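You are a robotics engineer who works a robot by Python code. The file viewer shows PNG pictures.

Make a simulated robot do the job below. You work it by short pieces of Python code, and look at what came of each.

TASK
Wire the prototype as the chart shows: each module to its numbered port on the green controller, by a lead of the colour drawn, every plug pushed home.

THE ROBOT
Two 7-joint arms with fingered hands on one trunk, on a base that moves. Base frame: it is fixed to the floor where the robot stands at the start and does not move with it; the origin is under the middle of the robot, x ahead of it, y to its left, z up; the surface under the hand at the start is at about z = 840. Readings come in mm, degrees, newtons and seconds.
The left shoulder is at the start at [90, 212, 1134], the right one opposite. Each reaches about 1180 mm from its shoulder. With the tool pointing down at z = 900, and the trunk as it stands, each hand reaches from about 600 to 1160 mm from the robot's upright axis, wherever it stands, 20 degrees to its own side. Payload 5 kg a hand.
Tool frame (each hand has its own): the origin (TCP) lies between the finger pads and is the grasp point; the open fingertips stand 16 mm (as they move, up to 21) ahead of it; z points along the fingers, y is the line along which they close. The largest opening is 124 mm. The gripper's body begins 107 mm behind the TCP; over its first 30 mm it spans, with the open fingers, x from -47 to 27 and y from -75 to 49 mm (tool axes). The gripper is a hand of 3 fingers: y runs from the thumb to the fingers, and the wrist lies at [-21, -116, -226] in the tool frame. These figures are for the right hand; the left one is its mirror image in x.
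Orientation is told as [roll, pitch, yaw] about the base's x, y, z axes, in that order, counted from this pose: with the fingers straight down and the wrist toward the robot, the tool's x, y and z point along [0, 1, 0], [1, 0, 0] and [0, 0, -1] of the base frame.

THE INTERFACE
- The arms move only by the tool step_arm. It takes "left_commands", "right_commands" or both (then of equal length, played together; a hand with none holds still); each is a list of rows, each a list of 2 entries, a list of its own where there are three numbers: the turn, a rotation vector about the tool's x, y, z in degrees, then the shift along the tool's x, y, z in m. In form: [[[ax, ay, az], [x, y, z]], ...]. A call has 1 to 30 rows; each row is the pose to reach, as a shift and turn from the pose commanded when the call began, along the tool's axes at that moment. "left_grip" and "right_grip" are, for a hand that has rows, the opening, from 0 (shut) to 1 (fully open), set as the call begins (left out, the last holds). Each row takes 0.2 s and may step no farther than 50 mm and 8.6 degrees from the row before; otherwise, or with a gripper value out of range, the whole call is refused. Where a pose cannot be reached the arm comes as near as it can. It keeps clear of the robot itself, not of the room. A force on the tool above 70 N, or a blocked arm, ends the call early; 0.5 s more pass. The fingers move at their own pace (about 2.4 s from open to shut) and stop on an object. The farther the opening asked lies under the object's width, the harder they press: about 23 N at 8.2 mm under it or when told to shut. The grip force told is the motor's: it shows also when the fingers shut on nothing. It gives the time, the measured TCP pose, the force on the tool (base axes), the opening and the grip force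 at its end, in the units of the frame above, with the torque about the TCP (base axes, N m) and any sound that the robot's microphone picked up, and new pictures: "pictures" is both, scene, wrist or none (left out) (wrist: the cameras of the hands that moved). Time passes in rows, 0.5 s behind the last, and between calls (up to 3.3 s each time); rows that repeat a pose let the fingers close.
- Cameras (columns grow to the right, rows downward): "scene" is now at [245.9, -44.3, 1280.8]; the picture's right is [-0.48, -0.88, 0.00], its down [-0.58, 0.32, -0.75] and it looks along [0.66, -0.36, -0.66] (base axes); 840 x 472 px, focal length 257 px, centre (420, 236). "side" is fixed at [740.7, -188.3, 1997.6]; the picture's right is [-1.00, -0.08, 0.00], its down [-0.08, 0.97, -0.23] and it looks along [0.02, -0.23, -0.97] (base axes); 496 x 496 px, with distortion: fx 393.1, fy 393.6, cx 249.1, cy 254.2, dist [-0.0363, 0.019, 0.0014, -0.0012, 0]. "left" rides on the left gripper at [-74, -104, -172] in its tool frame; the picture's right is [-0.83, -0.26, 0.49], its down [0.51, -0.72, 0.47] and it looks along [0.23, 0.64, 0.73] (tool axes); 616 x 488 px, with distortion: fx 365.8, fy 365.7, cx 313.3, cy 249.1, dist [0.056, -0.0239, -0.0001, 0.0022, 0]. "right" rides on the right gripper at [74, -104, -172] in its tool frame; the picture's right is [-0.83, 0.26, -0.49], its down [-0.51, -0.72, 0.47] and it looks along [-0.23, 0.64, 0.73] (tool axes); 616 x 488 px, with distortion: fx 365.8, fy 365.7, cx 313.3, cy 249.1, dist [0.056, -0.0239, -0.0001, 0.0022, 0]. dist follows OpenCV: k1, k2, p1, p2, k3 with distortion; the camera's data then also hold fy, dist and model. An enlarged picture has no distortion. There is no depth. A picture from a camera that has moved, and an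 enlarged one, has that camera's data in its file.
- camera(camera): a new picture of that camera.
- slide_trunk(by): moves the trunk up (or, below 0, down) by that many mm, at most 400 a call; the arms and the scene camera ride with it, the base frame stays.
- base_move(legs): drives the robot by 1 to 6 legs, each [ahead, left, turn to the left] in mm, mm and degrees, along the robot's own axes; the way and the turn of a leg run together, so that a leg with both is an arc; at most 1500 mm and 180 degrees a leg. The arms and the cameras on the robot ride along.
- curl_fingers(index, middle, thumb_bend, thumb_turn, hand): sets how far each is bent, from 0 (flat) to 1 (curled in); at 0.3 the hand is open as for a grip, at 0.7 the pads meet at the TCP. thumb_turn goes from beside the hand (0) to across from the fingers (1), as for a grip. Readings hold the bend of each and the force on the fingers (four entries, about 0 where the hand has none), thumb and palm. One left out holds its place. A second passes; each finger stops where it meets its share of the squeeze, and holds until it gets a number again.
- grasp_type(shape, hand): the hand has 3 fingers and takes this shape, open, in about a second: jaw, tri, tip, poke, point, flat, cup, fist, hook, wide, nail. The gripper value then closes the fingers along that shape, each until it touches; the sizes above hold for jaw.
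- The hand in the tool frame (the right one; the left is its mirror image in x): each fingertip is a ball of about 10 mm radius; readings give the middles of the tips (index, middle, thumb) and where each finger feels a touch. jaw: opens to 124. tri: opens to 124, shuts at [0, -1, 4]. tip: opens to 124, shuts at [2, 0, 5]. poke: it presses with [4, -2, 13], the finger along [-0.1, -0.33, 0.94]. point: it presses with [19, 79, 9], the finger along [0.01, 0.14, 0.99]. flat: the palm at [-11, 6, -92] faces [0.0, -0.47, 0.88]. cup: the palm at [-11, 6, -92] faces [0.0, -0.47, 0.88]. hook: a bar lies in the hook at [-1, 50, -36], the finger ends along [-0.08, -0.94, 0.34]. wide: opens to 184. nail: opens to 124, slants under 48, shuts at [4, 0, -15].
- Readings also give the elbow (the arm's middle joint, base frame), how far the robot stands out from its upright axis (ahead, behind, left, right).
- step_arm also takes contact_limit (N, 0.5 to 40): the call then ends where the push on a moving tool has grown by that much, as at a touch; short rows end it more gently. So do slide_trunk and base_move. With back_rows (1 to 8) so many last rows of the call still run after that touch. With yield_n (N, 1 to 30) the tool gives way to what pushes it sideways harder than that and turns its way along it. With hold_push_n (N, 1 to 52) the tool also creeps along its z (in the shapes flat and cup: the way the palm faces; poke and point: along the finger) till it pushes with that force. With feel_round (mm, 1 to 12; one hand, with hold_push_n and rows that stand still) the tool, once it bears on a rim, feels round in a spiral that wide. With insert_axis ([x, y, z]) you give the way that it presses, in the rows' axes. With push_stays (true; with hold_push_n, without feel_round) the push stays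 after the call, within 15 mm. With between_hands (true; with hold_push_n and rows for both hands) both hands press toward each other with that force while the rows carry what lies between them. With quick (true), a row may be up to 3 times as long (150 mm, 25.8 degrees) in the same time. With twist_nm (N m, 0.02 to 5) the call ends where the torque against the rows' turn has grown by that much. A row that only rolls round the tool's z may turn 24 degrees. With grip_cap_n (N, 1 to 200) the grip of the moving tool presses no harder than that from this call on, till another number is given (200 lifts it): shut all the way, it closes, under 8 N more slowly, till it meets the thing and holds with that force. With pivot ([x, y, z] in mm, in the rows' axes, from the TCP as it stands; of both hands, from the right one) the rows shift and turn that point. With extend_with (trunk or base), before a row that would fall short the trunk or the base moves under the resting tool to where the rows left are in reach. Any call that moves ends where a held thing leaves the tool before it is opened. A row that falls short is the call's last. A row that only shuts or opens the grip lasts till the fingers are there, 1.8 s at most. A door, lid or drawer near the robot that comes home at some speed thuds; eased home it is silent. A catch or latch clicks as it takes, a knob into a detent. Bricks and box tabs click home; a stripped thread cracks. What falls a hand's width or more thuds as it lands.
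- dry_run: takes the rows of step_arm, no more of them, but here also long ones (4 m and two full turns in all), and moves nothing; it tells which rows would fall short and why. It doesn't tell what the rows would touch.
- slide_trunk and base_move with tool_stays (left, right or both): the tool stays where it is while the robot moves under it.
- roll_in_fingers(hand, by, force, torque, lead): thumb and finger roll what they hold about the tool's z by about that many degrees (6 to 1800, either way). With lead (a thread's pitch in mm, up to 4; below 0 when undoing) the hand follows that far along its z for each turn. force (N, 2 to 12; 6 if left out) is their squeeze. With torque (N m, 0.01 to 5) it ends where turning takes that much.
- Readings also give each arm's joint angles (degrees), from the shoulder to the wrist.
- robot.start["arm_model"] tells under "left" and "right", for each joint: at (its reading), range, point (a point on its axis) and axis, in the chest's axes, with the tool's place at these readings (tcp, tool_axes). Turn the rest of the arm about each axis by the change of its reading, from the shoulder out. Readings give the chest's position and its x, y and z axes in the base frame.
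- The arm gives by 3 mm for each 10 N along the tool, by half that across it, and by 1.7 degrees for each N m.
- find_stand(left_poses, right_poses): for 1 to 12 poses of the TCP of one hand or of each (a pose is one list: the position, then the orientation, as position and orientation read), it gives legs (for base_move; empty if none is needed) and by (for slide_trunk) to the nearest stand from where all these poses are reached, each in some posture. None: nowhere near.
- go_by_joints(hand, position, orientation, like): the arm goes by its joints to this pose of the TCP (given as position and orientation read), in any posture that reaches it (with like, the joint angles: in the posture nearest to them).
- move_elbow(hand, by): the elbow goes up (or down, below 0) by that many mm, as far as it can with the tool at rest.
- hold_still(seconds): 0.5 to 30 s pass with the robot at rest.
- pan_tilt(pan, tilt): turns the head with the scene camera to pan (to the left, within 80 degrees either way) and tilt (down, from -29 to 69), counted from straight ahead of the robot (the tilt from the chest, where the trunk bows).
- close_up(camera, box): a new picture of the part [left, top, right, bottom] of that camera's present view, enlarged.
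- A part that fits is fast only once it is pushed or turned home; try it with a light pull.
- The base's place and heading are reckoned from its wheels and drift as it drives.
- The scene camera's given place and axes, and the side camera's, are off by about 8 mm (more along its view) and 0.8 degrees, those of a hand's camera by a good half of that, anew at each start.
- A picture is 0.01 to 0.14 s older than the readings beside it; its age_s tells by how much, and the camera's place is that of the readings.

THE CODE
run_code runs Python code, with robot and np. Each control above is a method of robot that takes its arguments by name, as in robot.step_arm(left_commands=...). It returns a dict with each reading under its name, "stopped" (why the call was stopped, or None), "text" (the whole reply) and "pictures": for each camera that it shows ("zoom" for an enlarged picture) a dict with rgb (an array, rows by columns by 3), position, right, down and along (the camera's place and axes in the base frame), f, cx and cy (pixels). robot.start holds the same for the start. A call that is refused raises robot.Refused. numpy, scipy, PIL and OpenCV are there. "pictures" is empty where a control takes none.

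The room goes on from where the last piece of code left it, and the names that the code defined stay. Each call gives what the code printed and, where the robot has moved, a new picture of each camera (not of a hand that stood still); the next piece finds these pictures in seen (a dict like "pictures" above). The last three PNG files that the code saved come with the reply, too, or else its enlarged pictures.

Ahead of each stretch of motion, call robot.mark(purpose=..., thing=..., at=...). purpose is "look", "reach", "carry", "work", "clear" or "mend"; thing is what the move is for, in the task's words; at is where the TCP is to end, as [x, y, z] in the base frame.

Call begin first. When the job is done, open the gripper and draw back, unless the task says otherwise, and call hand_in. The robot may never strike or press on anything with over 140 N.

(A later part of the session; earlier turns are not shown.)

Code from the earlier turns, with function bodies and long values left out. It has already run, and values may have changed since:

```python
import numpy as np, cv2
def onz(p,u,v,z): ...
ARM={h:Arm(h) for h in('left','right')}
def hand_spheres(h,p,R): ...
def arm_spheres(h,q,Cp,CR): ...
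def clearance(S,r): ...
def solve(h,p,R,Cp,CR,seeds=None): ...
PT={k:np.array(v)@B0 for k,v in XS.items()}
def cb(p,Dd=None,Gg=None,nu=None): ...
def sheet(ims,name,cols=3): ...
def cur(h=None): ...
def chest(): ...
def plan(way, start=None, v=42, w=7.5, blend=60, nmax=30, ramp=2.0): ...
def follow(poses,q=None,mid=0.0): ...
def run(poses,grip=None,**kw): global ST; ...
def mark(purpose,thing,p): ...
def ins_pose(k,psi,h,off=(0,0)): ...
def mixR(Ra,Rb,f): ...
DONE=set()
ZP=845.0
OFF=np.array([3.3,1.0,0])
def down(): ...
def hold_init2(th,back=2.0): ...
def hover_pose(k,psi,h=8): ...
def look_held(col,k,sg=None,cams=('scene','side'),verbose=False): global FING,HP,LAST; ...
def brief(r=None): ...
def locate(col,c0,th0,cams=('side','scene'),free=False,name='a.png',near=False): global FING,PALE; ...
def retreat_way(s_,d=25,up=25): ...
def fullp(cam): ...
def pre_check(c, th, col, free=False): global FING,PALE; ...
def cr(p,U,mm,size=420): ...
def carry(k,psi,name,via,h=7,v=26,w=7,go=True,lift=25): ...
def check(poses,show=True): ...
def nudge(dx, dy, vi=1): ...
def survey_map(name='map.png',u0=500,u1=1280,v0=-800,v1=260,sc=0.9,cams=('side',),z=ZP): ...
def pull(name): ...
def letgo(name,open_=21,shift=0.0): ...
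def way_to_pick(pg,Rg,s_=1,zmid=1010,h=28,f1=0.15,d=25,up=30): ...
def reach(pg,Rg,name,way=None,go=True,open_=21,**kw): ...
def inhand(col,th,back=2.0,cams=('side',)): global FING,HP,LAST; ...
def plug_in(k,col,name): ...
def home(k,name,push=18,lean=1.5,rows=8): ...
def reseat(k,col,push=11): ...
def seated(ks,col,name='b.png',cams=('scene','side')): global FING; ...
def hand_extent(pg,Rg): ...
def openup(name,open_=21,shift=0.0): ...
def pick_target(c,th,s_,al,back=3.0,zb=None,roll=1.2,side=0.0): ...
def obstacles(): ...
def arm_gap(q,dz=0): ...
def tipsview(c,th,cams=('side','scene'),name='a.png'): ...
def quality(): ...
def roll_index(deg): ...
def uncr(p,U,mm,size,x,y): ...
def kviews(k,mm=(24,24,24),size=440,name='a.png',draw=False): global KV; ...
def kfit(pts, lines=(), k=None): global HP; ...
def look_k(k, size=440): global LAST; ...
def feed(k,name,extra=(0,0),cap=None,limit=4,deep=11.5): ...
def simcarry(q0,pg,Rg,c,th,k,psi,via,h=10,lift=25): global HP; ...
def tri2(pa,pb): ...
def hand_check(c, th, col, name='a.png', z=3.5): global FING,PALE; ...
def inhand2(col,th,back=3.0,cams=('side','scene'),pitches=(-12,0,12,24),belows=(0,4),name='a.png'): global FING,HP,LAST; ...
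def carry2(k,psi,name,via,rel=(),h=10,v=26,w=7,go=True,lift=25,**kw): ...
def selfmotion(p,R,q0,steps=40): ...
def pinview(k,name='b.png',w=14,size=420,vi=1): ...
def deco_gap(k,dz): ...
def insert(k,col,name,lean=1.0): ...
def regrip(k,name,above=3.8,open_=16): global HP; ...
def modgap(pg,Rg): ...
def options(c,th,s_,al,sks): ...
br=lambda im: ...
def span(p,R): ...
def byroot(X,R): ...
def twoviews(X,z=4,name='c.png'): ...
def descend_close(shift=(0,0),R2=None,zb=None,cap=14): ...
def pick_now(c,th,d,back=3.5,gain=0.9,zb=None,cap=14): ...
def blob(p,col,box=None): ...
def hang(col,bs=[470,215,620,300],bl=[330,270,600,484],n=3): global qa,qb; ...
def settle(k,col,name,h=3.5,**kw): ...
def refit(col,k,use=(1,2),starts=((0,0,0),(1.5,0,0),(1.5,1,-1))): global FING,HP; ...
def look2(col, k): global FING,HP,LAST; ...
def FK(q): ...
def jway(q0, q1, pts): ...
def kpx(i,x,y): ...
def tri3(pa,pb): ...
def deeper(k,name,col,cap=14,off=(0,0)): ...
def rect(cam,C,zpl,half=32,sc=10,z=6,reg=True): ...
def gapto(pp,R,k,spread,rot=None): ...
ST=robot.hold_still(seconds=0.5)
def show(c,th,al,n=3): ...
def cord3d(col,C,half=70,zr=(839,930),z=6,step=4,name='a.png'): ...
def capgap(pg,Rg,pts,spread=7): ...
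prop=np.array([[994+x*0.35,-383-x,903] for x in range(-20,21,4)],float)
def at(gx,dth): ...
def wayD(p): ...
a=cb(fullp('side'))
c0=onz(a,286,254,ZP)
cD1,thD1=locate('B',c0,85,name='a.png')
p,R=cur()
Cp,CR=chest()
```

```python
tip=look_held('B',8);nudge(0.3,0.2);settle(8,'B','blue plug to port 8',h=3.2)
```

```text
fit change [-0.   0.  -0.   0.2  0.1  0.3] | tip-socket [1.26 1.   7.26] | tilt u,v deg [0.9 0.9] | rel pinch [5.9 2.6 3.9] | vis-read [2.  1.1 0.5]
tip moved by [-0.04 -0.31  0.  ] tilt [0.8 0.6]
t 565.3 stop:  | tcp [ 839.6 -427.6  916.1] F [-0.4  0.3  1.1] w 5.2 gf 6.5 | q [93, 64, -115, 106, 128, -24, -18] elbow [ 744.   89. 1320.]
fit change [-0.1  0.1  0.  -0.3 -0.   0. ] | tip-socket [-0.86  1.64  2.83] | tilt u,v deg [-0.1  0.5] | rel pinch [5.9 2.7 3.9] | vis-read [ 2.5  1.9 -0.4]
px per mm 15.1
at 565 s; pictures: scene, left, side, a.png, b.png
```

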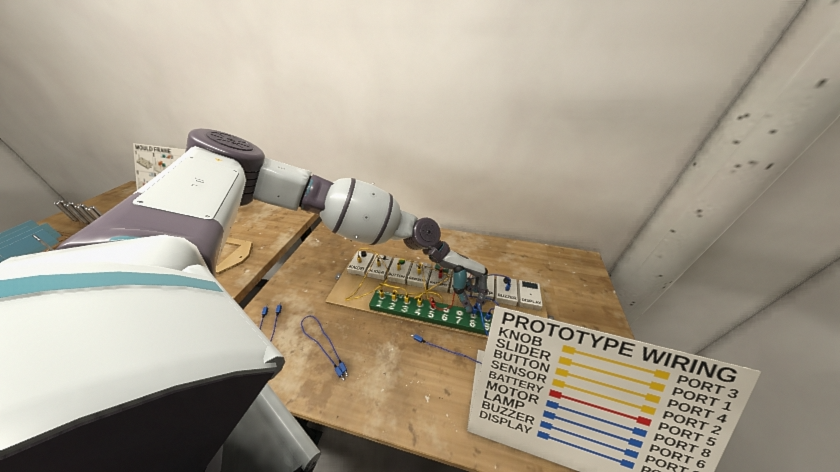

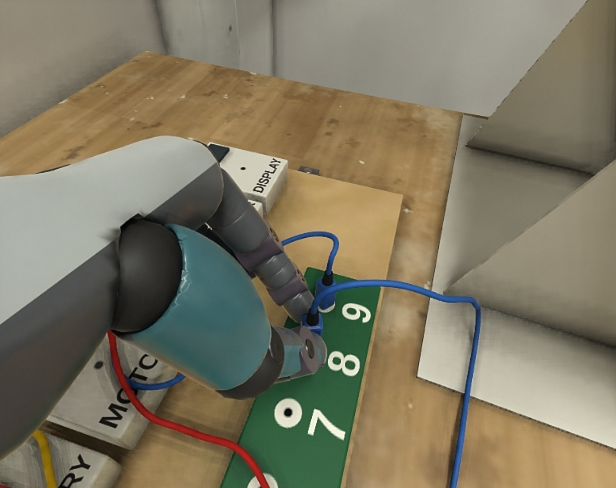

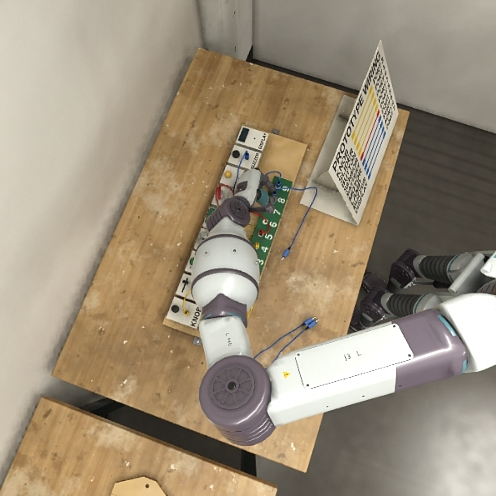

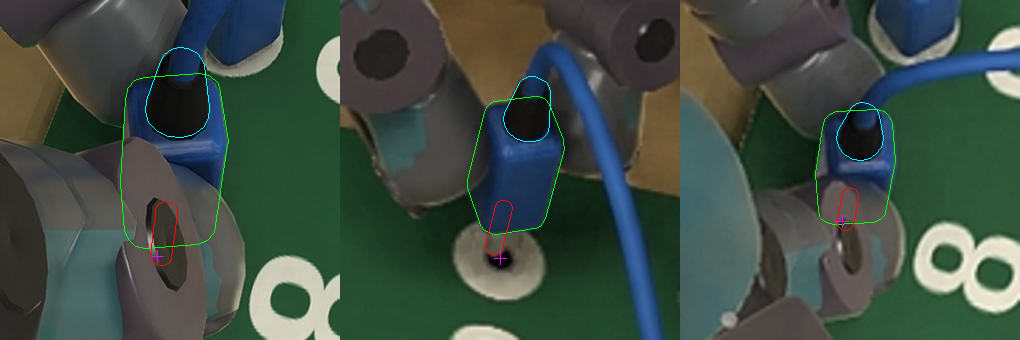

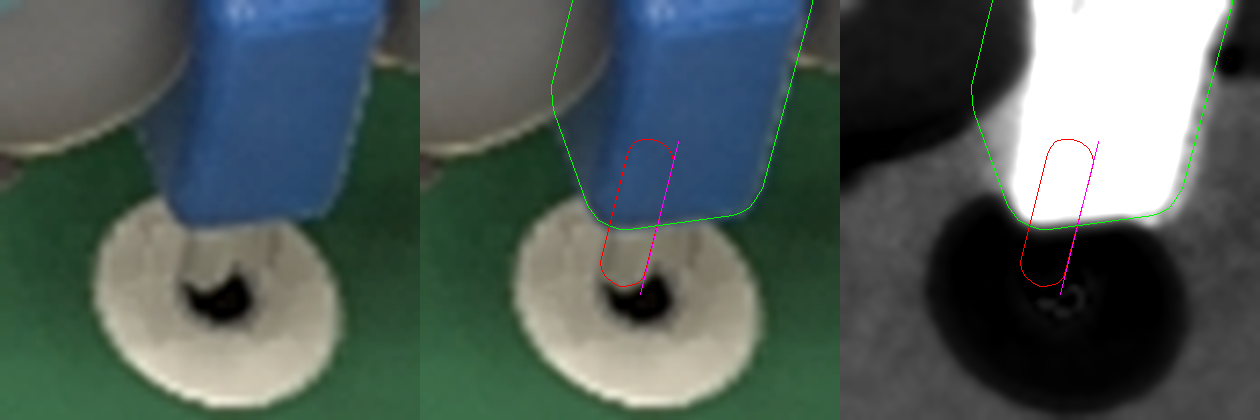

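```python
nudge(0.2,0.2);feed(8,'push the blue plug home in port 8',limit=3,deep=8.2);tip=look_held('B',8)
if tip[2]<-3.8 and np.hypot(*tip[:2])<2.0:
    snap=home(8,'push the blue plug home in port 8',lean=1.5);tip=look_held('B',8)
    if snap and tip[2]<-12.4: DONE.add(8);print('DONE')
pinview(8)
```

```text
tip moved by [-0.17 -0.21  0.  ] tilt [-0.3  0.2]
t 568.2 stop: stopped in row 11 (left hand): the force on the tool changed by as much as  | tcp [ 841.3 -429.3  907.8] F [0.2 0.7 0. ] w 7.6 gf 4.5 | q [92, 64, -114, 106, 128, -24, -19] elbow [ 744.   89. 1313.]
depth about 5.5
fit change [-0.7 -0.4  0.2 -1.  -2.  -1.3] | tip-socket [-0.78  0.3  -3.45] | tilt u,v deg [-1.9  0.8] | rel pinch [6.4 3.1 3.6] | vis-read [2.  1.9 1. ]
px per mm 15.5
at 568 s; pictures: scene, left, side, a.png, b.png
```

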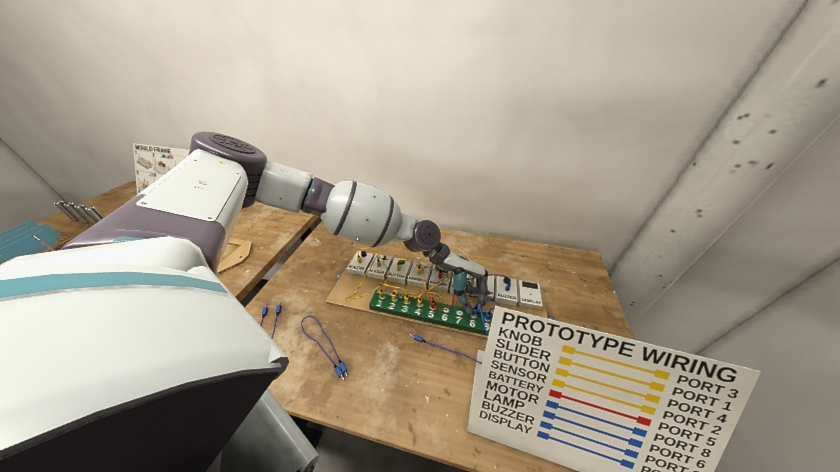

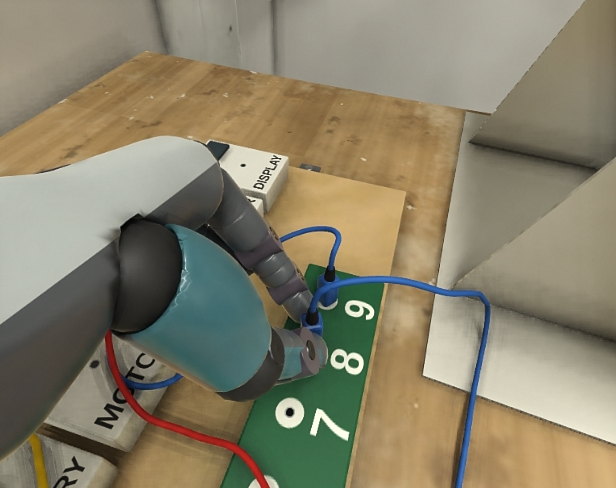

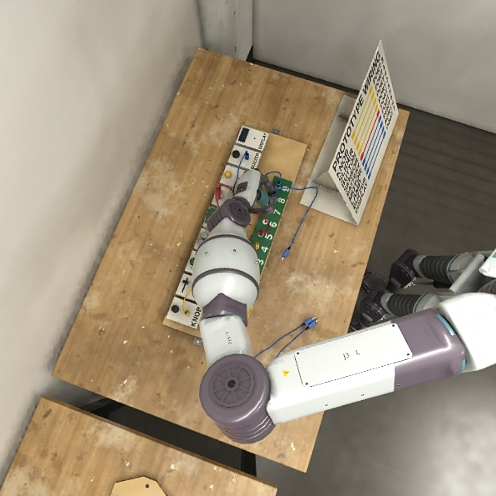

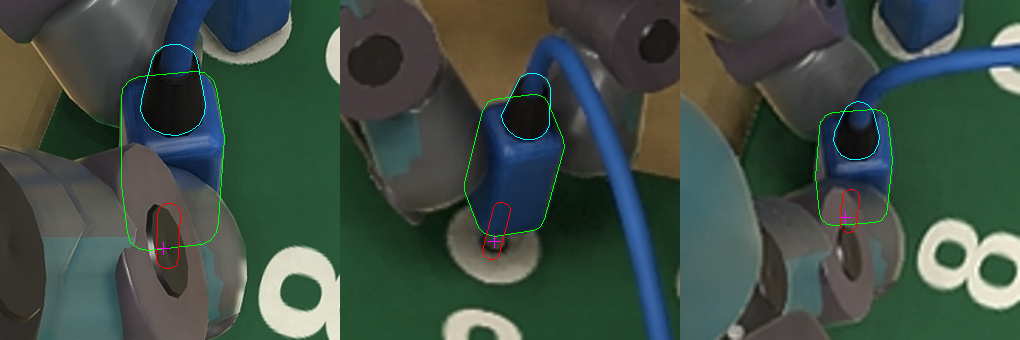

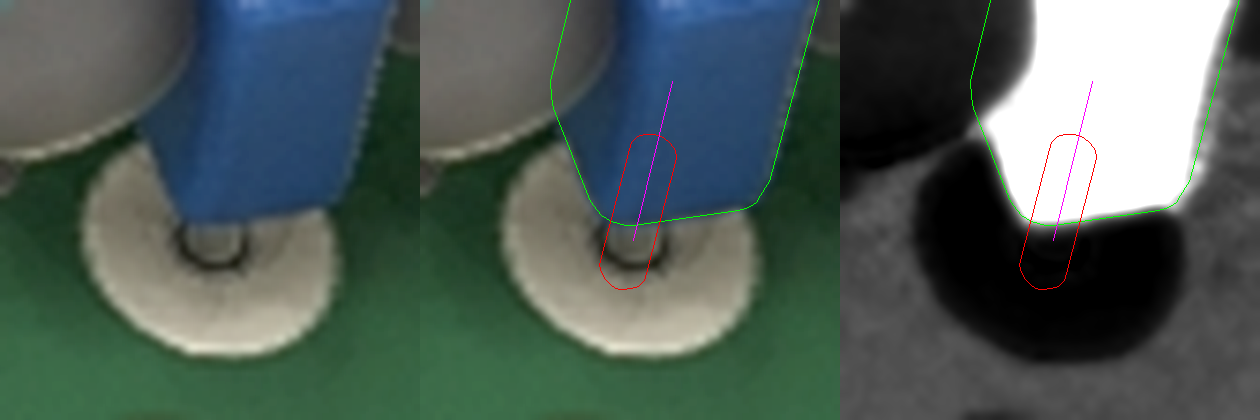

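```python
snap=home(8,'push the blue plug home in port 8',lean=1.8,rows=10);tip=look_held('B',8)
if snap and tip[2]<-12.4: DONE.add(8);print('DONE')
```

```text
t 570.5 stop:  | tcp [ 842.4 -428.5  896.4] F [-0.4  4.8 19.2] w 7.0 gf 22.6 | q [90, 64, -113, 104, 129, -24, -20] elbow [ 746.   86. 1306.]
    heard: snap
pressed 11.4 snap True
tips [[-4.8, 10.7, 4.6], [11.9, -3.1, -71.5], [-0.2, -14.3, 2.6]] z [np.float64(895.2), np.float64(894.4)] forces [22.5, 0.1, 0.1, 0.1, 27.8, 0.1] touch [[-4.1, 4.8, 4.5], None, [-1.2, -7.1, 4.1]]
fit change [-2.5 -0.3 -0.2  6.   0.6 -0.1] | tip-socket [ -0.23   0.37 -13.75] | tilt u,v deg [-1.5  0.8] | rel pinch [4.4 2.6 3.3] | vis-read [ 1.1  0.9 -0.5]
DONE
at 571 s; pictures: scene, left, side, a.png
```

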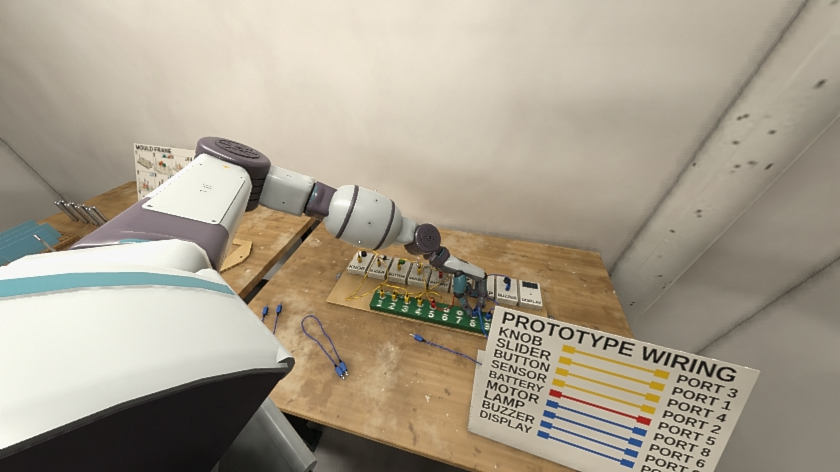

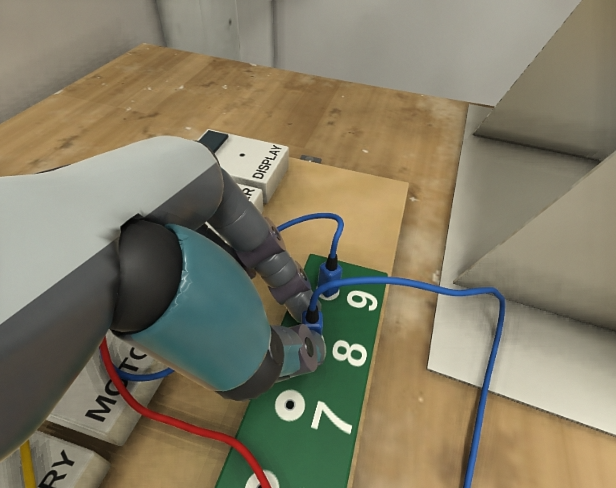

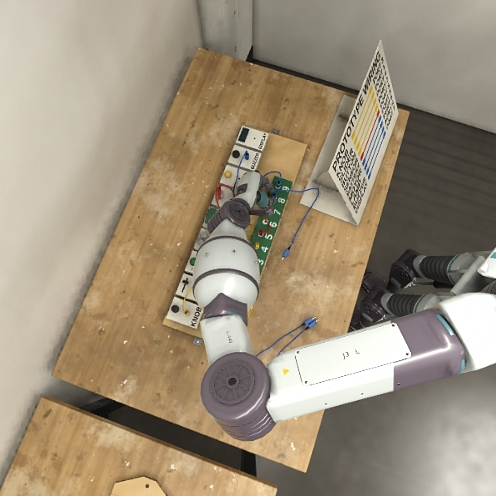

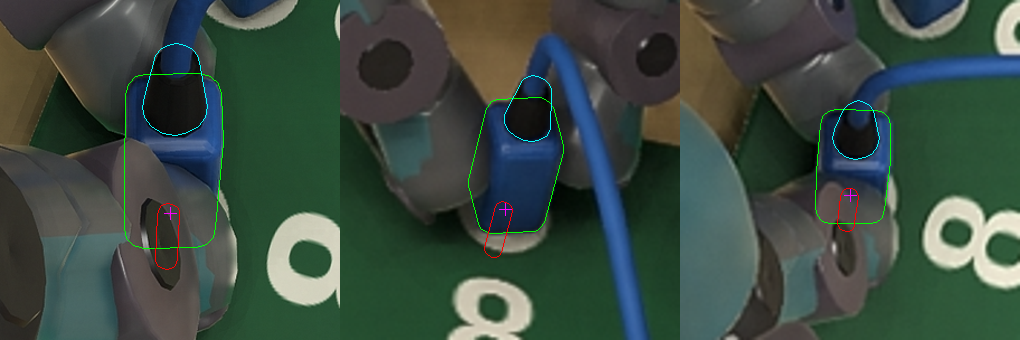

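```python
cD1,thD1=locate('B',cD1,thD1,name='a.png'); Cp,CR=chest()
pg,Rg=pick_target(cD1,thD1-24,1,57,back=5,roll=0.5)
p,R=cur();pA=p+[10,30,95];qn=np.radians(ST['left_joint angles'])
qA=follow(plan([(p-20*R[:,2],R),(pA,R)]))[-1][4];print(np.degrees(qA).round())
for hz_ in(45,70):
  for seed in([19,49,-65,132,-40,-101,31],[3,41,-46,132,-47,-92,21]):
    ph=pg+[0,0,hz_];qB,ok=ARM['left'].ik(CR.T@(ph-Cp),CR.T@Rg,np.radians(seed),it=60,mid=0.0);print(hz_,ok,np.degrees(qB).round())
    out=[]
    for f in np.linspace(0,1,11):
        q=qA+(qB-qA)*f;pp,RR=FK(q);S,r,Pj=arm_spheres('left',q,Cp,CR);S2,r2=hand_spheres('left',pp,RR)
        out.append((pp.round().astype(int).tolist(),int(min(clearance(S,r)[0],clearance(S2,r2)[0])),modgap(pp,RR),arm_gap(q)[0]))
    print(out)
```

```text
plug at [ 747.2 -288.3  844.7] th 77.6 change [ 0.2 -0.2 -0.3  2.1 -1.  -0.7]
[ 100.   70. -113.  110.  127.  -31.  -14.]
45 True [  21.   48.  -63.  136.  -38. -108.   27.]
[([852, -399, 991], 178, 100, 196), ([797, -383, 932], 138, 26, 167), ([760, -361, 880], 111, 7, 134), ([740, -342, 839], 100, 17, 110), ([734, -331, 809], 78, 29, 104), ([738, -329, 793], 49, 34, 116), ([745, -333, 790], 28, 29, 132), ([751, -337, 802], 21, 22, 153), ([755, -335, 826], 31, 17, 179), ([752, -323, 860], 35, 19, 208), ([740, -296, 900], 48, 59, 238)]
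45 True [  5.  39. -45. 136. -46. -97.  16.]
[([852, -399, 991], 178, 100, 196), ([798, -396, 931], 130, 27, 165), ([760, -390, 880], 88, 12, 130), ([738, -388, 838], 57, 25, 111), ([728, -394, 808], 39, 44, 111), ([728, -404, 793], 18, 52, 121), ([733, -414, 792], 0, 50, 139), ([741, -414, 805], 1, 40, 164), ([749, -396, 830], 0, 29, 193), ([751, -356, 863], 18, 27, 224), ([740, -296, 900], 48, 59, 254)]
70 True [  22.   48.  -62.  139.  -37. -110.   25.]
[([852, -399, 991], 178, 100, 196), ([795, -384, 934], 137, 27, 168), ([757, -363, 885], 108, 13, 138), ([737, -345, 846], 97, 22, 118), ([731, -334, 818], 72, 35, 115), ([735, -333, 804], 43, 38, 127), ([743, -337, 805], 24, 33, 142), ([751, -342, 820], 22, 25, 163), ([754, -339, 848], 27, 18, 189), ([752, -325, 884], 33, 34, 217), ([740, -296, 925], 47, 72, 245)]
70 True [  6.  39. -44. 139. -45. -99.  13.]
[([852, -399, 991], 178, 100, 196), ([795, -397, 933], 129, 28, 166), ([756, -391, 884], 85, 17, 134), ([734, -391, 844], 55, 31, 118), ([724, -397, 817], 36, 51, 120), ([724, -409, 804], 11, 58, 131), ([730, -419, 807], -2, 55, 148), ([740, -419, 824], -6, 44, 173), ([748, -400, 852], -1, 32, 201), ([751, -359, 887], 11, 43, 231), ([740, -296, 925], 47, 72, 260)]
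at 571 s; pictures: a.png
```

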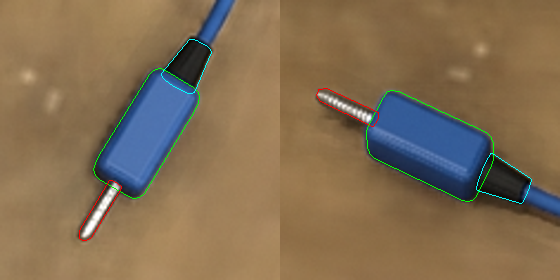

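```python
_,RI=pick_target(cD1,20,1,57,back=5,roll=0.5);pI=np.array([752,-288,905.])
def wayI(p): return [(p-20*R[:,2]+[0,0,4],R),(p+[18,15,62],mixR(R,RI,0.05)),([835,-360,985],mixR(R,RI,0.45)),([780,-305,950],mixR(R,RI,0.88)),(pI,RI)]
ps=plan(wayI(p),v=32,w=7.5,blend=36,ramp=2.5);r=check(ps);o=follow(ps);print([np.degrees(a[4]).round().astype(int).tolist() for a in o[::3]],[modgap(*a) for a in ps],[arm_gap(a[4])[0] for a in o])
sm=selfmotion(pI,RI,o[-1][4],steps=60);last=None
for o_ in sm:
    if last is None or np.abs(o_[1]-last).max()>np.radians(14): print('  ',np.degrees(o_[1]).round().astype(int).tolist(),o_[2].round(),round(o_[3]),o_[4],round(o_[5]));last=o_[1]
```

```text
17 rows; model ok False margin 1 arm clr(chart,table,wall) [149. 125. 319.] hand clr [ 85.  17. 319.] end q [  85.   63. -141.  141.  -37.  -88.   55.] elbow [ 733.   91. 1272.]
dry: left hand would fall short: row 14 (row 14: joint 4 at its end (1 is at the shoulder); short by 17.0 mm and 7.0 degrees; another posture of the arm reaches the last pose; with extend_with the robot looks for a place from which the rows are in reach)
[[90, 64, -113, 105, 129, -24, -20], [105, 68, -122, 112, 110, -24, -4], [116, 72, -132, 126, 57, -27, 34], [109, 75, -128, 137, 21, -44, 48], [99, 72, -134, 143, -11, -63, 54], [86, 63, -141, 142, -35, -86, 55]] [30, 43, 68, 81, 81, 82, 84, 87, 86, 83, 81, 82, 85, 85, 77, 77, 75] [111, 125, 159, 190, 200, 211, 222, 232, 236, 236, 238, 241, 233, 232, 235, 230, 229]
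   [90, 60, -147, 141, -36, -90, 58] [ 751.   70. 1284.] 0 227 179
   [78, 66, -133, 141, -38, -85, 51] [ 710.  114. 1256.] 3 231 179
   [65, 69, -118, 141, -39, -81, 46] [ 676.  141. 1234.] 3 234 179
   [51, 71, -103, 141, -39, -78, 42] [ 646.  159. 1215.] 3 237 179
   [37, 72, -87, 141, -40, -75, 38] [ 617.  174. 1198.] 3 240 179
   [23, 71, -72, 141, -40, -72, 34] [ 587.  185. 1179.] 3 244 179
   [9, 68, -56, 141, -40, -68, 29] [ 551.  194. 1158.] 3 248 179
   [-3, 64, -42, 141, -39, -64, 23] [ 506.  199. 1133.] 3 254 179
   [-15, 55, -27, 141, -37, -57, 13] [ 430.  193. 1091.] 3 255 179
   [-22, 43, -15, 141, -31, -49, -2] [ 342.  163. 1045.] 3 255 179
at 571 s; pictures: scene, side
```

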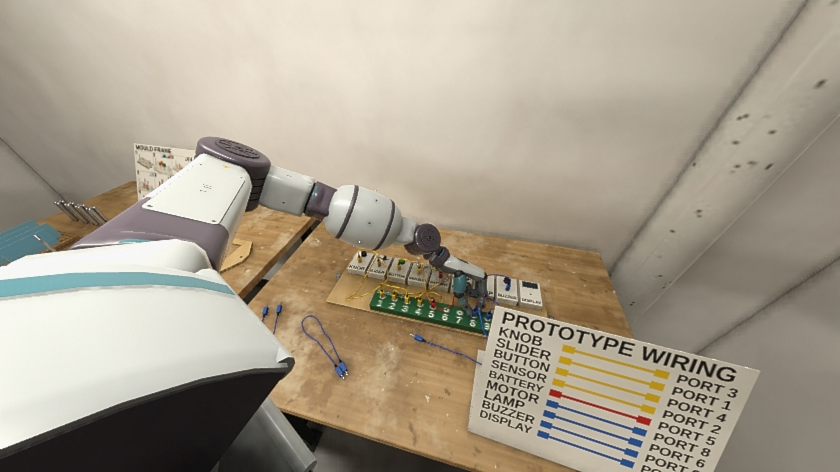

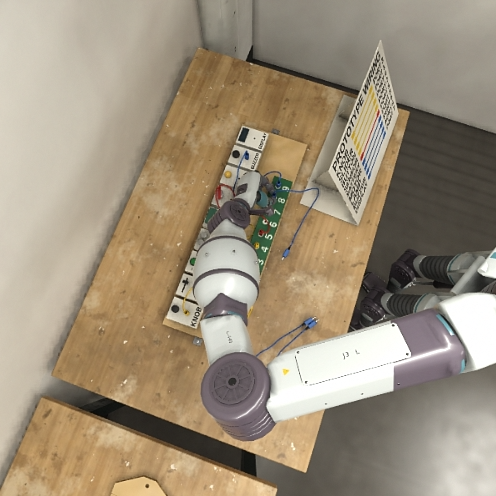

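```python
pA=p+[12,22,62];qA=follow(plan([(p-20*R[:,2],R),(pA,R)]))[-1][4]
def wayP(): return [([815,-375,950],mixR(R,Rg,0.32)),([775,-335,915],mixR(R,Rg,0.66)),(pg+[2,-4,45],mixR(R,Rg,0.95)),(pg+[0,0,26],Rg)]
ps=plan(wayP(),start=(pA,R),v=30,w=7.5,blend=36,ramp=2.5);print([modgap(*a) for a in ps])
sm=selfmotion(pA,R,qA,steps=80);last=None
for o_ in sm:
    if last is None or abs(o_[1][2]-last[2])>np.radians(12):
        last=o_[1];o=follow(ps+[(pg,Rg)],q=o_[1]);print('  ',np.degrees(o_[1]).round().astype(int).tolist(),o_[2].round(),'gap',o_[4],'->',all(a[0] for a in o),round(min(a[1] for a in o)),np.min([a[2] for a in o],0).round(),np.min([a[3] for a in o],0).round(),np.degrees(o[-1][4]).round().astype(int).tolist(),min(arm_gap(a[4])[0] for a in o))
```

```text
[75, 73, 70, 69, 67, 63, 58, 55, 54, 56, 56, 54, 55, 57, 48, 44]
   [120, 59, -145, 107, 164, -21, -46] [ 758.   65. 1420.] gap 163 -> False 0 [ 54. 101. 321.] [ 44.  17. 321.] [93, 30, -147, 131, 14, -115, 95] 168
   [112, 64, -133, 107, 145, -23, -30] [ 745.   90. 1383.] gap 163 -> False 0 [ 54. 101. 320.] [ 44.  17. 321.] [93, 30, -147, 131, 14, -115, 95] 168
   [102, 67, -120, 107, 133, -27, -21] [ 732.  106. 1349.] gap 163 -> False 0 [ 54. 101. 320.] [ 44.  17. 321.] [93, 30, -147, 131, 14, -115, 95] 167
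   [92, 69, -108, 107, 125, -31, -15] [ 721.  117. 1320.] gap 163 -> False 0 [ 54. 101. 321.] [ 44.  17. 321.] [93, 30, -147, 131, 14, -115, 95] 167
   [80, 69, -93, 107, 118, -34, -10] [ 709.  125. 1289.] gap 163 -> True 3 [ 62.  88. 321.] [ 44.  17. 321.] [33, 50, -80, 131, -34, -110, 40] 168
   [70, 69, -81, 107, 113, -38, -8] [ 699.  129. 1264.] gap 163 -> True 4 [ 62.  80. 321.] [ 44.  17. 321.] [17, 46, -62, 131, -41, -103, 30] 168
   [60, 68, -68, 107, 109, -42, -5] [ 688.  131. 1236.] gap 163 -> True 1 [ 62.  90. 321.] [ 44.  17. 321.] [37, 50, -85, 131, -31, -112, 42] 168
   [50, 66, -56, 107, 104, -46, -3] [ 675.  130. 1205.] gap 160 -> True 0 [ 62.  91. 321.] [ 44.  17. 321.] [40, 50, -88, 131, -30, -113, 44] 163
   [41, 63, -44, 107, 100, -51, -2] [ 660.  124. 1169.] gap 153 -> True 3 [ 62.  87. 321.] [ 44.  17. 321.] [31, 50, -78, 131, -34, -110, 39] 156
   [32, 57, -30, 107, 94, -59, -1] [ 637.  108. 1117.] gap 142 -> True 4 [ 62.  82. 321.] [ 44.  17. 321.] [22, 48, -67, 131, -39, -106, 33] 145
   [26, 48, -17, 107, 87, -70, -1] [ 609.   74. 1055.] gap 126 -> True 4 [ 62.  77. 321.] [ 44.  17. 321.] [13, 44, -57, 131, -43, -101, 27] 130
   [23, 36, -5, 107, 78, -83, -3] [578.  10. 989.] gap 108 -> True 4 [ 62.  65. 321.] [ 44.  17. 321.] [3, 39, -45, 131, -47, -94, 20] 111
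   [23, 21, 8, 107, 67, -99, -7] [549. -91. 935.] gap 93 -> True 4 [ 62.  25. 321.] [ 44.  17. 321.] [-7, 28, -32, 131, -53, -82, 10] 96
   [27, 5, 20, 107, 53, -114, -17] [ 532. -217.  916.] gap 88 -> True 1 [ 62. -14. 321.] [ 44.  17. 321.] [-16, 11, -19, 131, -57, -66, -2] 91
at 571 s; pictures: none, as the robot has not moved
```

```python
openup('let go of the plug in port 8',21)
p,R=cur();mark('reach','other plug of the blue lead in port 8',pg)
run(plan([(p-20*R[:,2]+[0,0,3],R),(pA,R)],v=24,blend=20))
ST=robot.move_elbow(hand='left',by=-215);brief()
p,R=cur();ps=plan(wayP(),v=30,w=7.5,blend=36,ramp=2.5);r=check(ps+[(pg,Rg)])
cD1,thD1=locate('B',cD1,thD1,name='a.png');seated([8,9],'B')
```

```text
t 571.8 stop:  | tcp [ 841.1 -429.4  895.5] F [-0.2 -0.4  0. ] w 21.0 gf 0.0 | q [90, 64, -113, 105, 128, -23, -20] elbow [ 744.   86. 1303.]
t 573.4 stop:  | tcp [ 852.8 -408.7  959.4] F [ 0.9 -1.  -0.3] w 21.3 gf 0.1 | q [96, 68, -113, 108, 127, -29, -16] elbow [ 727.  110. 1331.]
t 576.8 stop:  | tcp [ 852.6 -409.   959.8] F [-0.1  0.1  0.5] w 21.3 gf 0.0 | q [32, 57, -30, 108, 93, -60, 0] elbow [ 637.  108. 1114.]
17 rows; model ok True margin 3 arm clr(chart,table,wall) [ 62.  82. 322.] hand clr [ 44.  17. 322.] end q [  21.   48.  -67.  131.  -39. -105.   33.] elbow [ 566.   74. 1026.]
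dry: every row is in reach
plug at [ 747.4 -288.2  844.4] th 77.5 change [ 0.2  0.1 -0.6 -0.1 -0.9 -0.8]
8 gap under the body 0.64 tilt [-1.1  0.2] yaw 16 score 395
9 gap under the body 0.67 tilt [-0.4  0.4] yaw 54 score 424
at 577 s; pictures: scene, left, side, a.png, b.png
```

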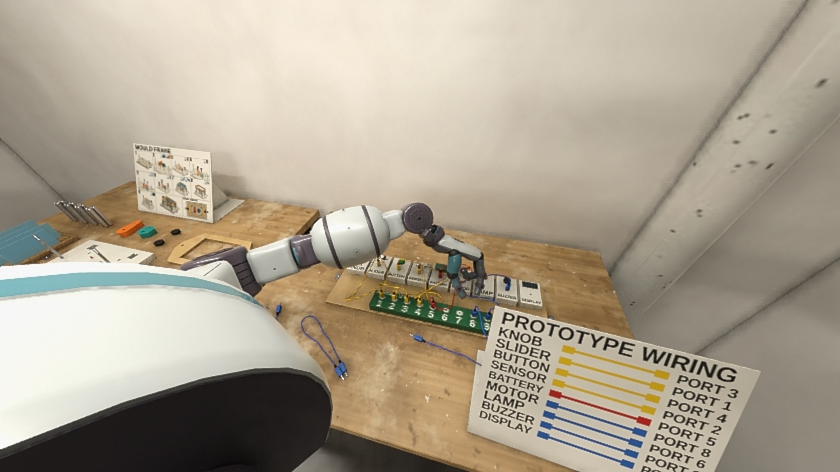

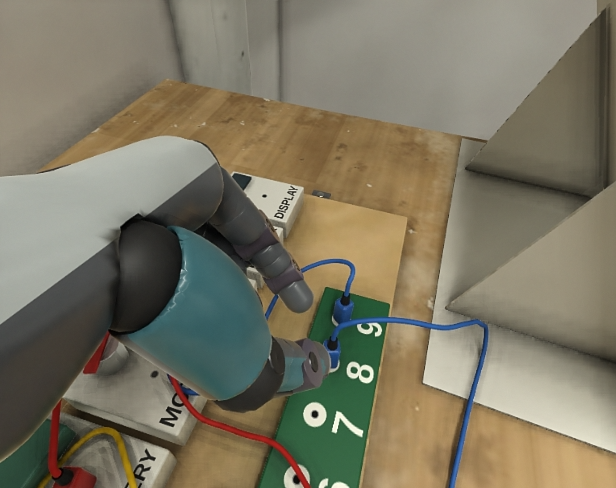

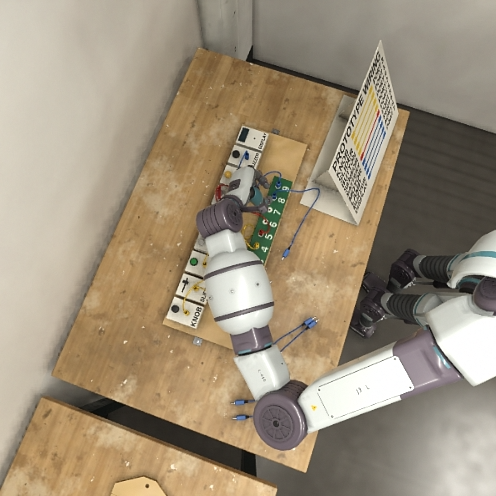

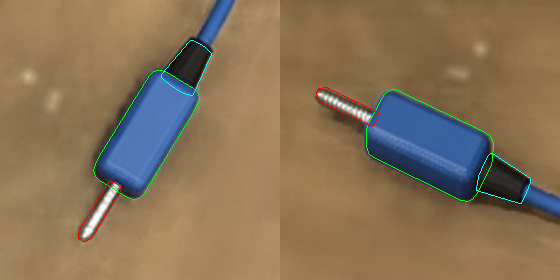

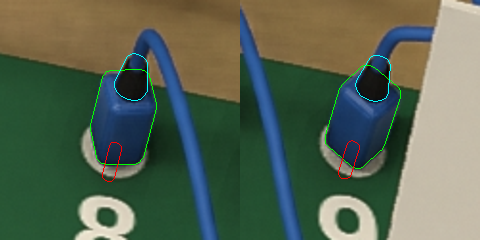

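```python
run(ps,grip=25/124);tipsview(cD1,thD1,name='b.png');d=hand_check(cD1,thD1,'B')
```

```text
t 580.4 stop:  | tcp [ 739.3 -294.   880.2] F [ 0.9  0.1 -0.4] w 24.0 gf 0.2 | q [19, 48, -63, 134, -40, -106, 29] elbow [ 560.   80. 1024.]
by reading (along, across, up) [-3.   3.3 32.3]
pinch from plug centre (along, across, up) [-3.2  2.2 31. ] | view shift [0.8 0.  2.2] | by reading [-3.   3.3 32.3]
at 580 s; pictures: scene, left, side, b.png, a.png
```

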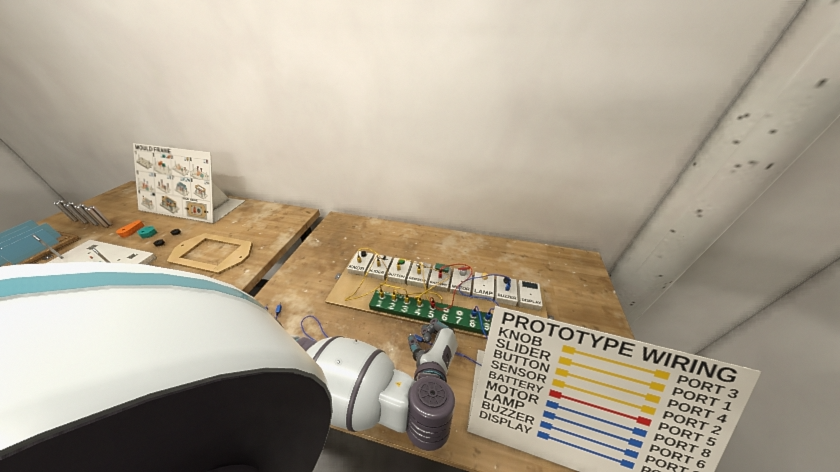

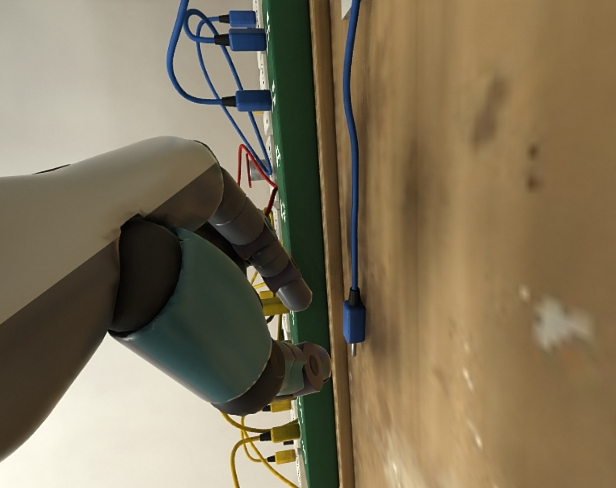

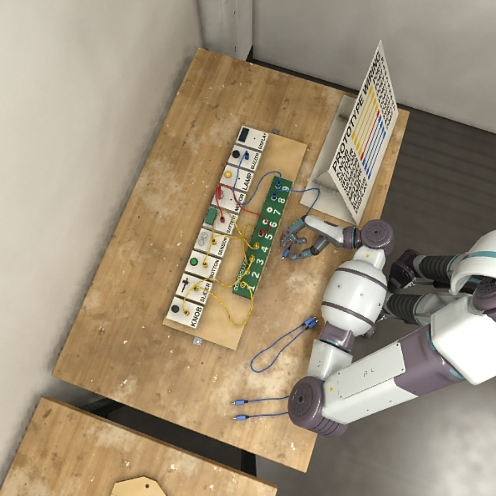

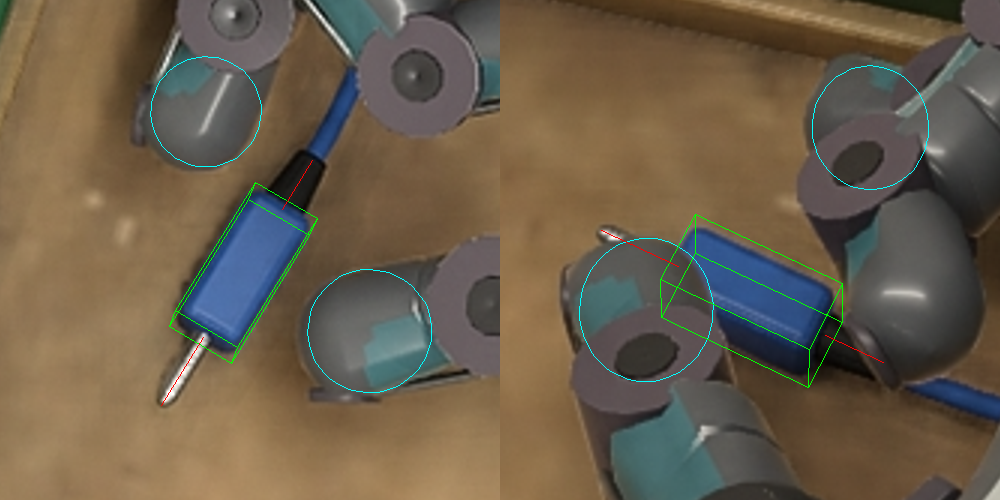

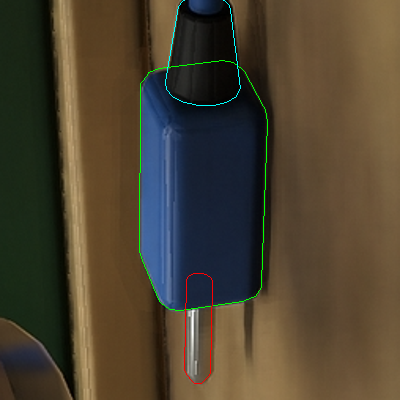

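```python
ok=pick_now(cD1,thD1,np.array([-2.8,2.7,31]),back=4.3,cap=14)
```

```text
t 583.2 stop: stopped in row 11 (left hand): the force on the tool changed by as much as  | tcp [ 743.2 -294.8  854.6] F [ 0.1 -1.2  2.1] w 21.8 gf 0.1 | q [18, 47, -63, 131, -40, -104, 31] elbow [ 552.   77. 1018.]
tips [[-2.1, 21.7, 4.8], [12.8, -4.1, -58.2], [0.8, -23.4, 3.9]] z [np.float64(851.9), np.float64(851.3)] forces [0.0, 0.0, 0.0, 0.0, 2.4, 0.1] touch [None, None, [-3.6, -28.4, 17.1]]
t 585.4 stop:  | tcp [ 743.1 -295.9  853.5] F [ 0.5 -0.9  3.6] w 8.5 gf 14.0 | q [18, 47, -63, 131, -40, -103, 31] elbow [ 552.   78. 1016.]
tips [[-2.9, 13.7, 5.3], [12.6, -2.8, -70.3], [0.9, -13.4, 3.1]] z [np.float64(849.3), np.float64(851.5)] forces [14.7, 0.0, 0.0, 0.1, 11.5, 0.0] touch [[-2.3, 9.1, 6.6], None, [1.5, -5.2, 4.0]]
held True
touches below the pinch line [ 0.9 -1.3] pinch height 850.4
at 585 s; pictures: scene, left, side, a.png
```

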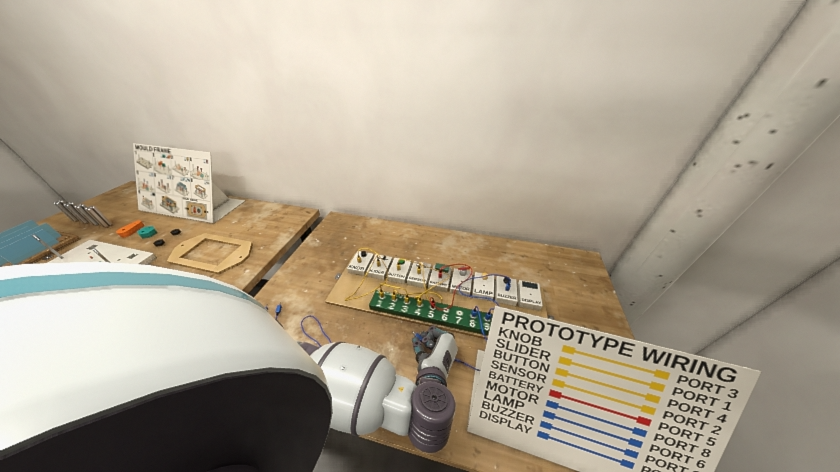

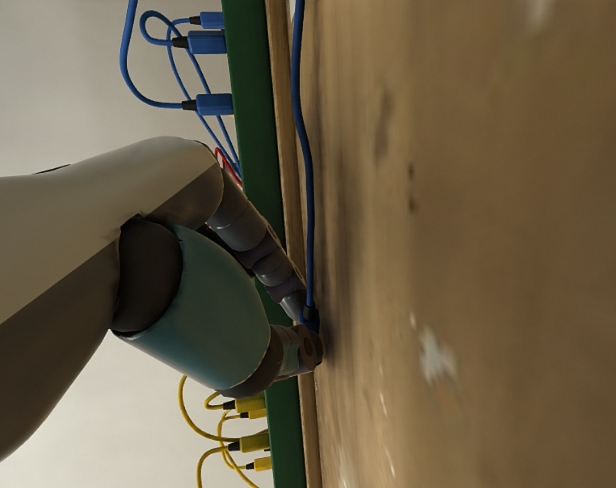

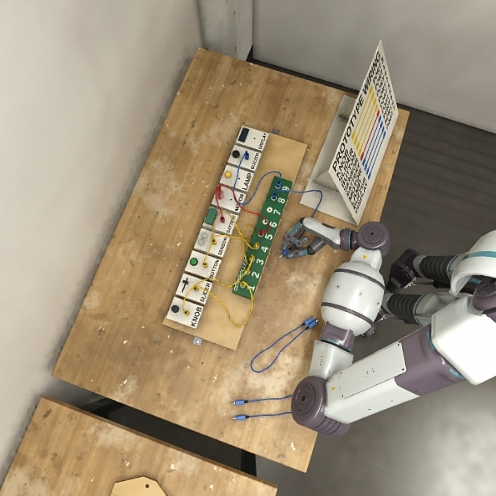

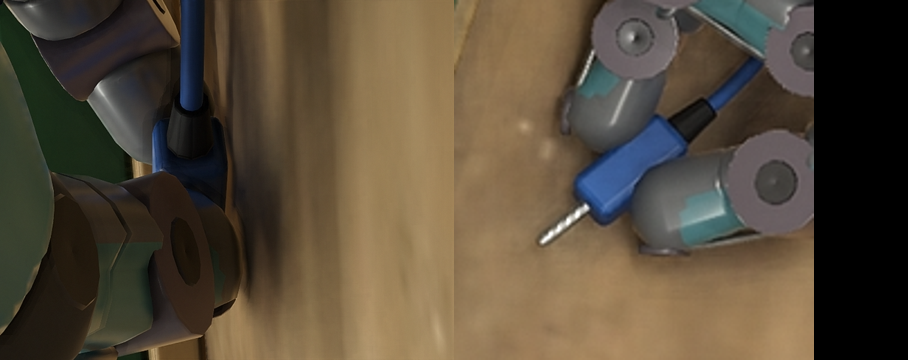

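```python
HP=hold_init2(thD1-22,4.5)
K=PT['motor']
PR=cord3d('R',K+[0,0,15],half=70,zr=(874,945),step=4);PB=cord3d('B',K+[0,0,15],half=70,zr=(860,945),step=4)
print((PR[np.argsort(PR[:,0])]-K).round().astype(int).tolist());print((PB[np.argsort(PB[:,1])]-K).round().astype(int).tolist())
ims=[rect(cam,K,K[2],half=80,sc=4,z=5,reg=False) for cam in('scene','side')];sheet(ims,'b.png',2)
motorpts=np.r_[prop,[[994+12*np.cos(a),-383+12*np.sin(a),z] for a in np.arange(0,6.3,0.4) for z in(880,890,899)]]
for psi in(-120,-105,-90,-75,-60,-45,-30,-15,0):
    pi,Ri=ins_pose('motor',psi,-13.5);pi=pi+[0,0,-2]-OFF
    print(psi,'motor',capgap(pi,Ri,motorpts,0)+1.7,capgap(pi,Ri,motorpts,7)+1.7,'battery plug',capgap(pi,Ri,np.array([PT['battery']+[0,0,z] for z in(10,25,38,48)]),7)-5)
```

```text
[[-68, 18, -2], [-63, 18, -1], [-58, 18, -1], [-52, 18, -2], [-47, 18, 0], [-42, 17, 0], [-38, 15, 2], [-34, 13, 5], [-30, 10, 6], [-25, 8, 7], [-22, 5, 10], [-19, 2, 11], [-15, -1, 13], [-12, -5, 15], [-9, -9, 16], [-6, -13, 19], [-3, -5, 67], [-3, -16, 20], [-2, 68, 27], [1, -19, 22], [1, 68, 47], [2, -9, 63], [4, 64, 48], [5, -21, 24], [6, 60, 49], [7, 69, 17], [7, -13, 59], [9, -23, 26], [10, 56, 48], [11, -13, 65], [12, -15, 58], [13, -25, 27], [14, 52, 46], [18, 48, 45], [18, -26, 29], [18, -18, 54], [21, 44, 44], [23, -27, 30], [25, 39, 42], [26, -24, 37], [28, 35, 42], [32, 30, 40], [33, -25, 30], [35, 25, 39], [38, 20, 37], [39, -25, 23], [40, 15, 37], [41, 16, 12], [41, -20, 28], [42, 10, 36], [43, 4, 35], [44, 11, 11], [44, -1, 34], [44, -7, 33], [46, -27, 9], [46, 6, 11], [47, 1, 11], [48, -13, 16], [48, -4, 12], [48, -9, 14]]
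[[-66, -70, 22], [1, -67, 43], [-65, -65, 21], [1, -63, 41], [-65, -61, 20], [0, -58, 39], [-64, -56, 18], [0, -54, 36], [-64, -51, 17], [0, -49, 34], [-63, -47, 15], [0, -45, 31], [-63, -42, 14], [0, -40, 29], [-63, -37, 12], [0, -36, 27], [-62, -32, 11], [0, -31, 24], [-60, -28, 9], [0, -27, 22], [-58, -23, 8], [-1, -23, 19], [-57, -18, 7], [-55, -14, 6], [-54, -9, 4], [-50, -6, 1], [-45, -3, -3], [-37, 1, -3], [-46, 2, 9], [-61, 3, 53], [-48, 4, 17], [-59, 5, 44], [-28, 5, 6], [-33, 6, 6], [-54, 6, 33], [-39, 6, 11]]
-120 motor -6.999999999999999 -3.8 battery plug 30.799999999999997
-105 motor -1.5000000000000002 3.5999999999999996 battery plug 22.1
-90 motor 4.4 7.6000000000000005 battery plug 10.6
-75 motor -0.10000000000000009 1.2 battery plug -2.5
-60 motor -1.8 -2.5 battery plug -6.3
-45 motor -2.0 -3.5 battery plug 3.0999999999999996
-30 motor -0.5999999999999999 -5.1 battery plug 9.3
-15 motor 2.6 -3.8 battery plug 8.5
0 motor 5.8 -0.7 battery plug 8.8
at 585 s; pictures: b.png
```

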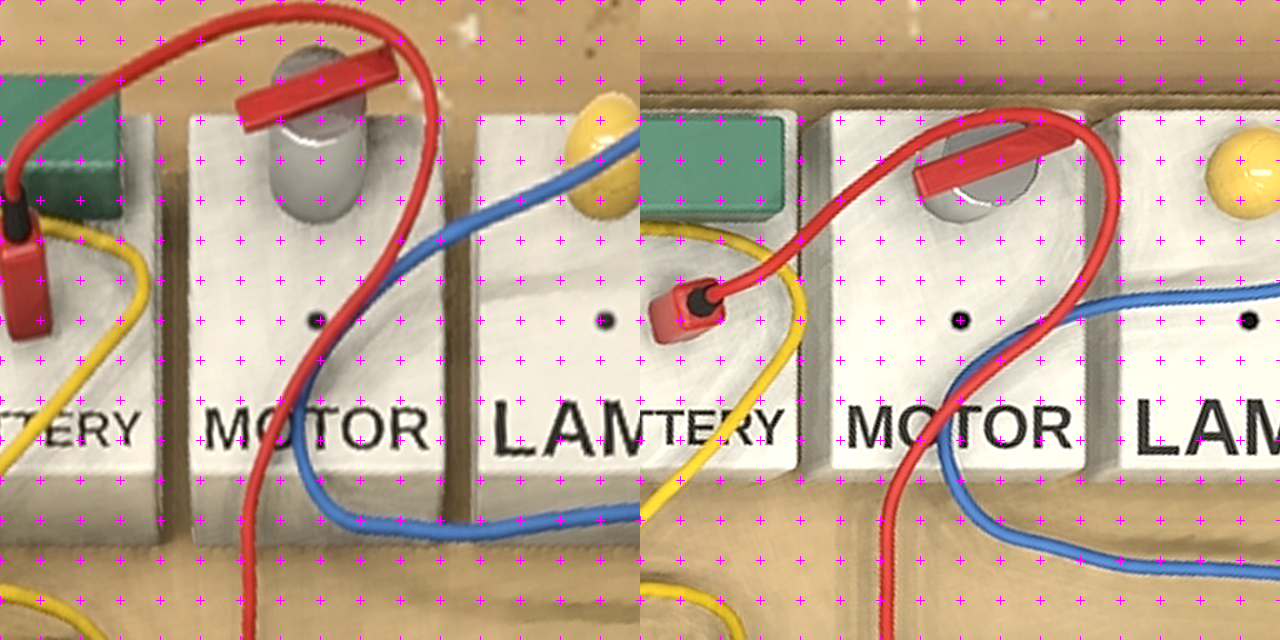

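```python
via=[([775,-335,912],0.3),([825,-405,975],0.65),([878,-445,1005],0.92)]
carry2('motor',-90,'blue plug to the motor',via,rel=[[-8,-6,48],[1,1,22]],h=12,go=False,lift=20)
p,R=cur();pi,Ri=hover_pose('motor',-90,12);ps=plan([(p+[0,0,20],R)]+[(np.array(a,float),mixR(R,Ri,f)) for a,f in via]+[(pi+[-8,-6,48],Ri),(pi,Ri)],v=26,w=7,blend=40,ramp=3);o=follow(ps)
print([np.degrees(a[4]).round().astype(int).tolist() for a in o[::3]],[modgap(*a) for a in ps])
```

```text
23 rows; model ok True margin 4 arm clr(chart,table,wall) [ 61.  83. 149.] hand clr [ 43.  19. 149.] end q [ 48.  44. -33.  76.  99. -85. -33.] elbow [ 710.   -6. 1096.]
dry: every row is in reach
arm gap 116
[[19, 47, -63, 131, -40, -104, 31], [21, 51, -57, 138, -23, -99, 29], [26, 56, -46, 139, 9, -87, 27], [33, 58, -38, 132, 41, -77, 18], [40, 55, -35, 119, 70, -74, 3], [47, 48, -33, 100, 92, -79, -13], [48, 46, -32, 85, 99, -85, -26], [48, 44, -33, 77, 99, -85, -33]] [28, 35, 38, 41, 47, 52, 47, 46, 50, 59, 71, 85, 96, 105, 112, 108, 104, 99, 87, 68, 50, 40, 37]
at 585 s; pictures: scene, side
```

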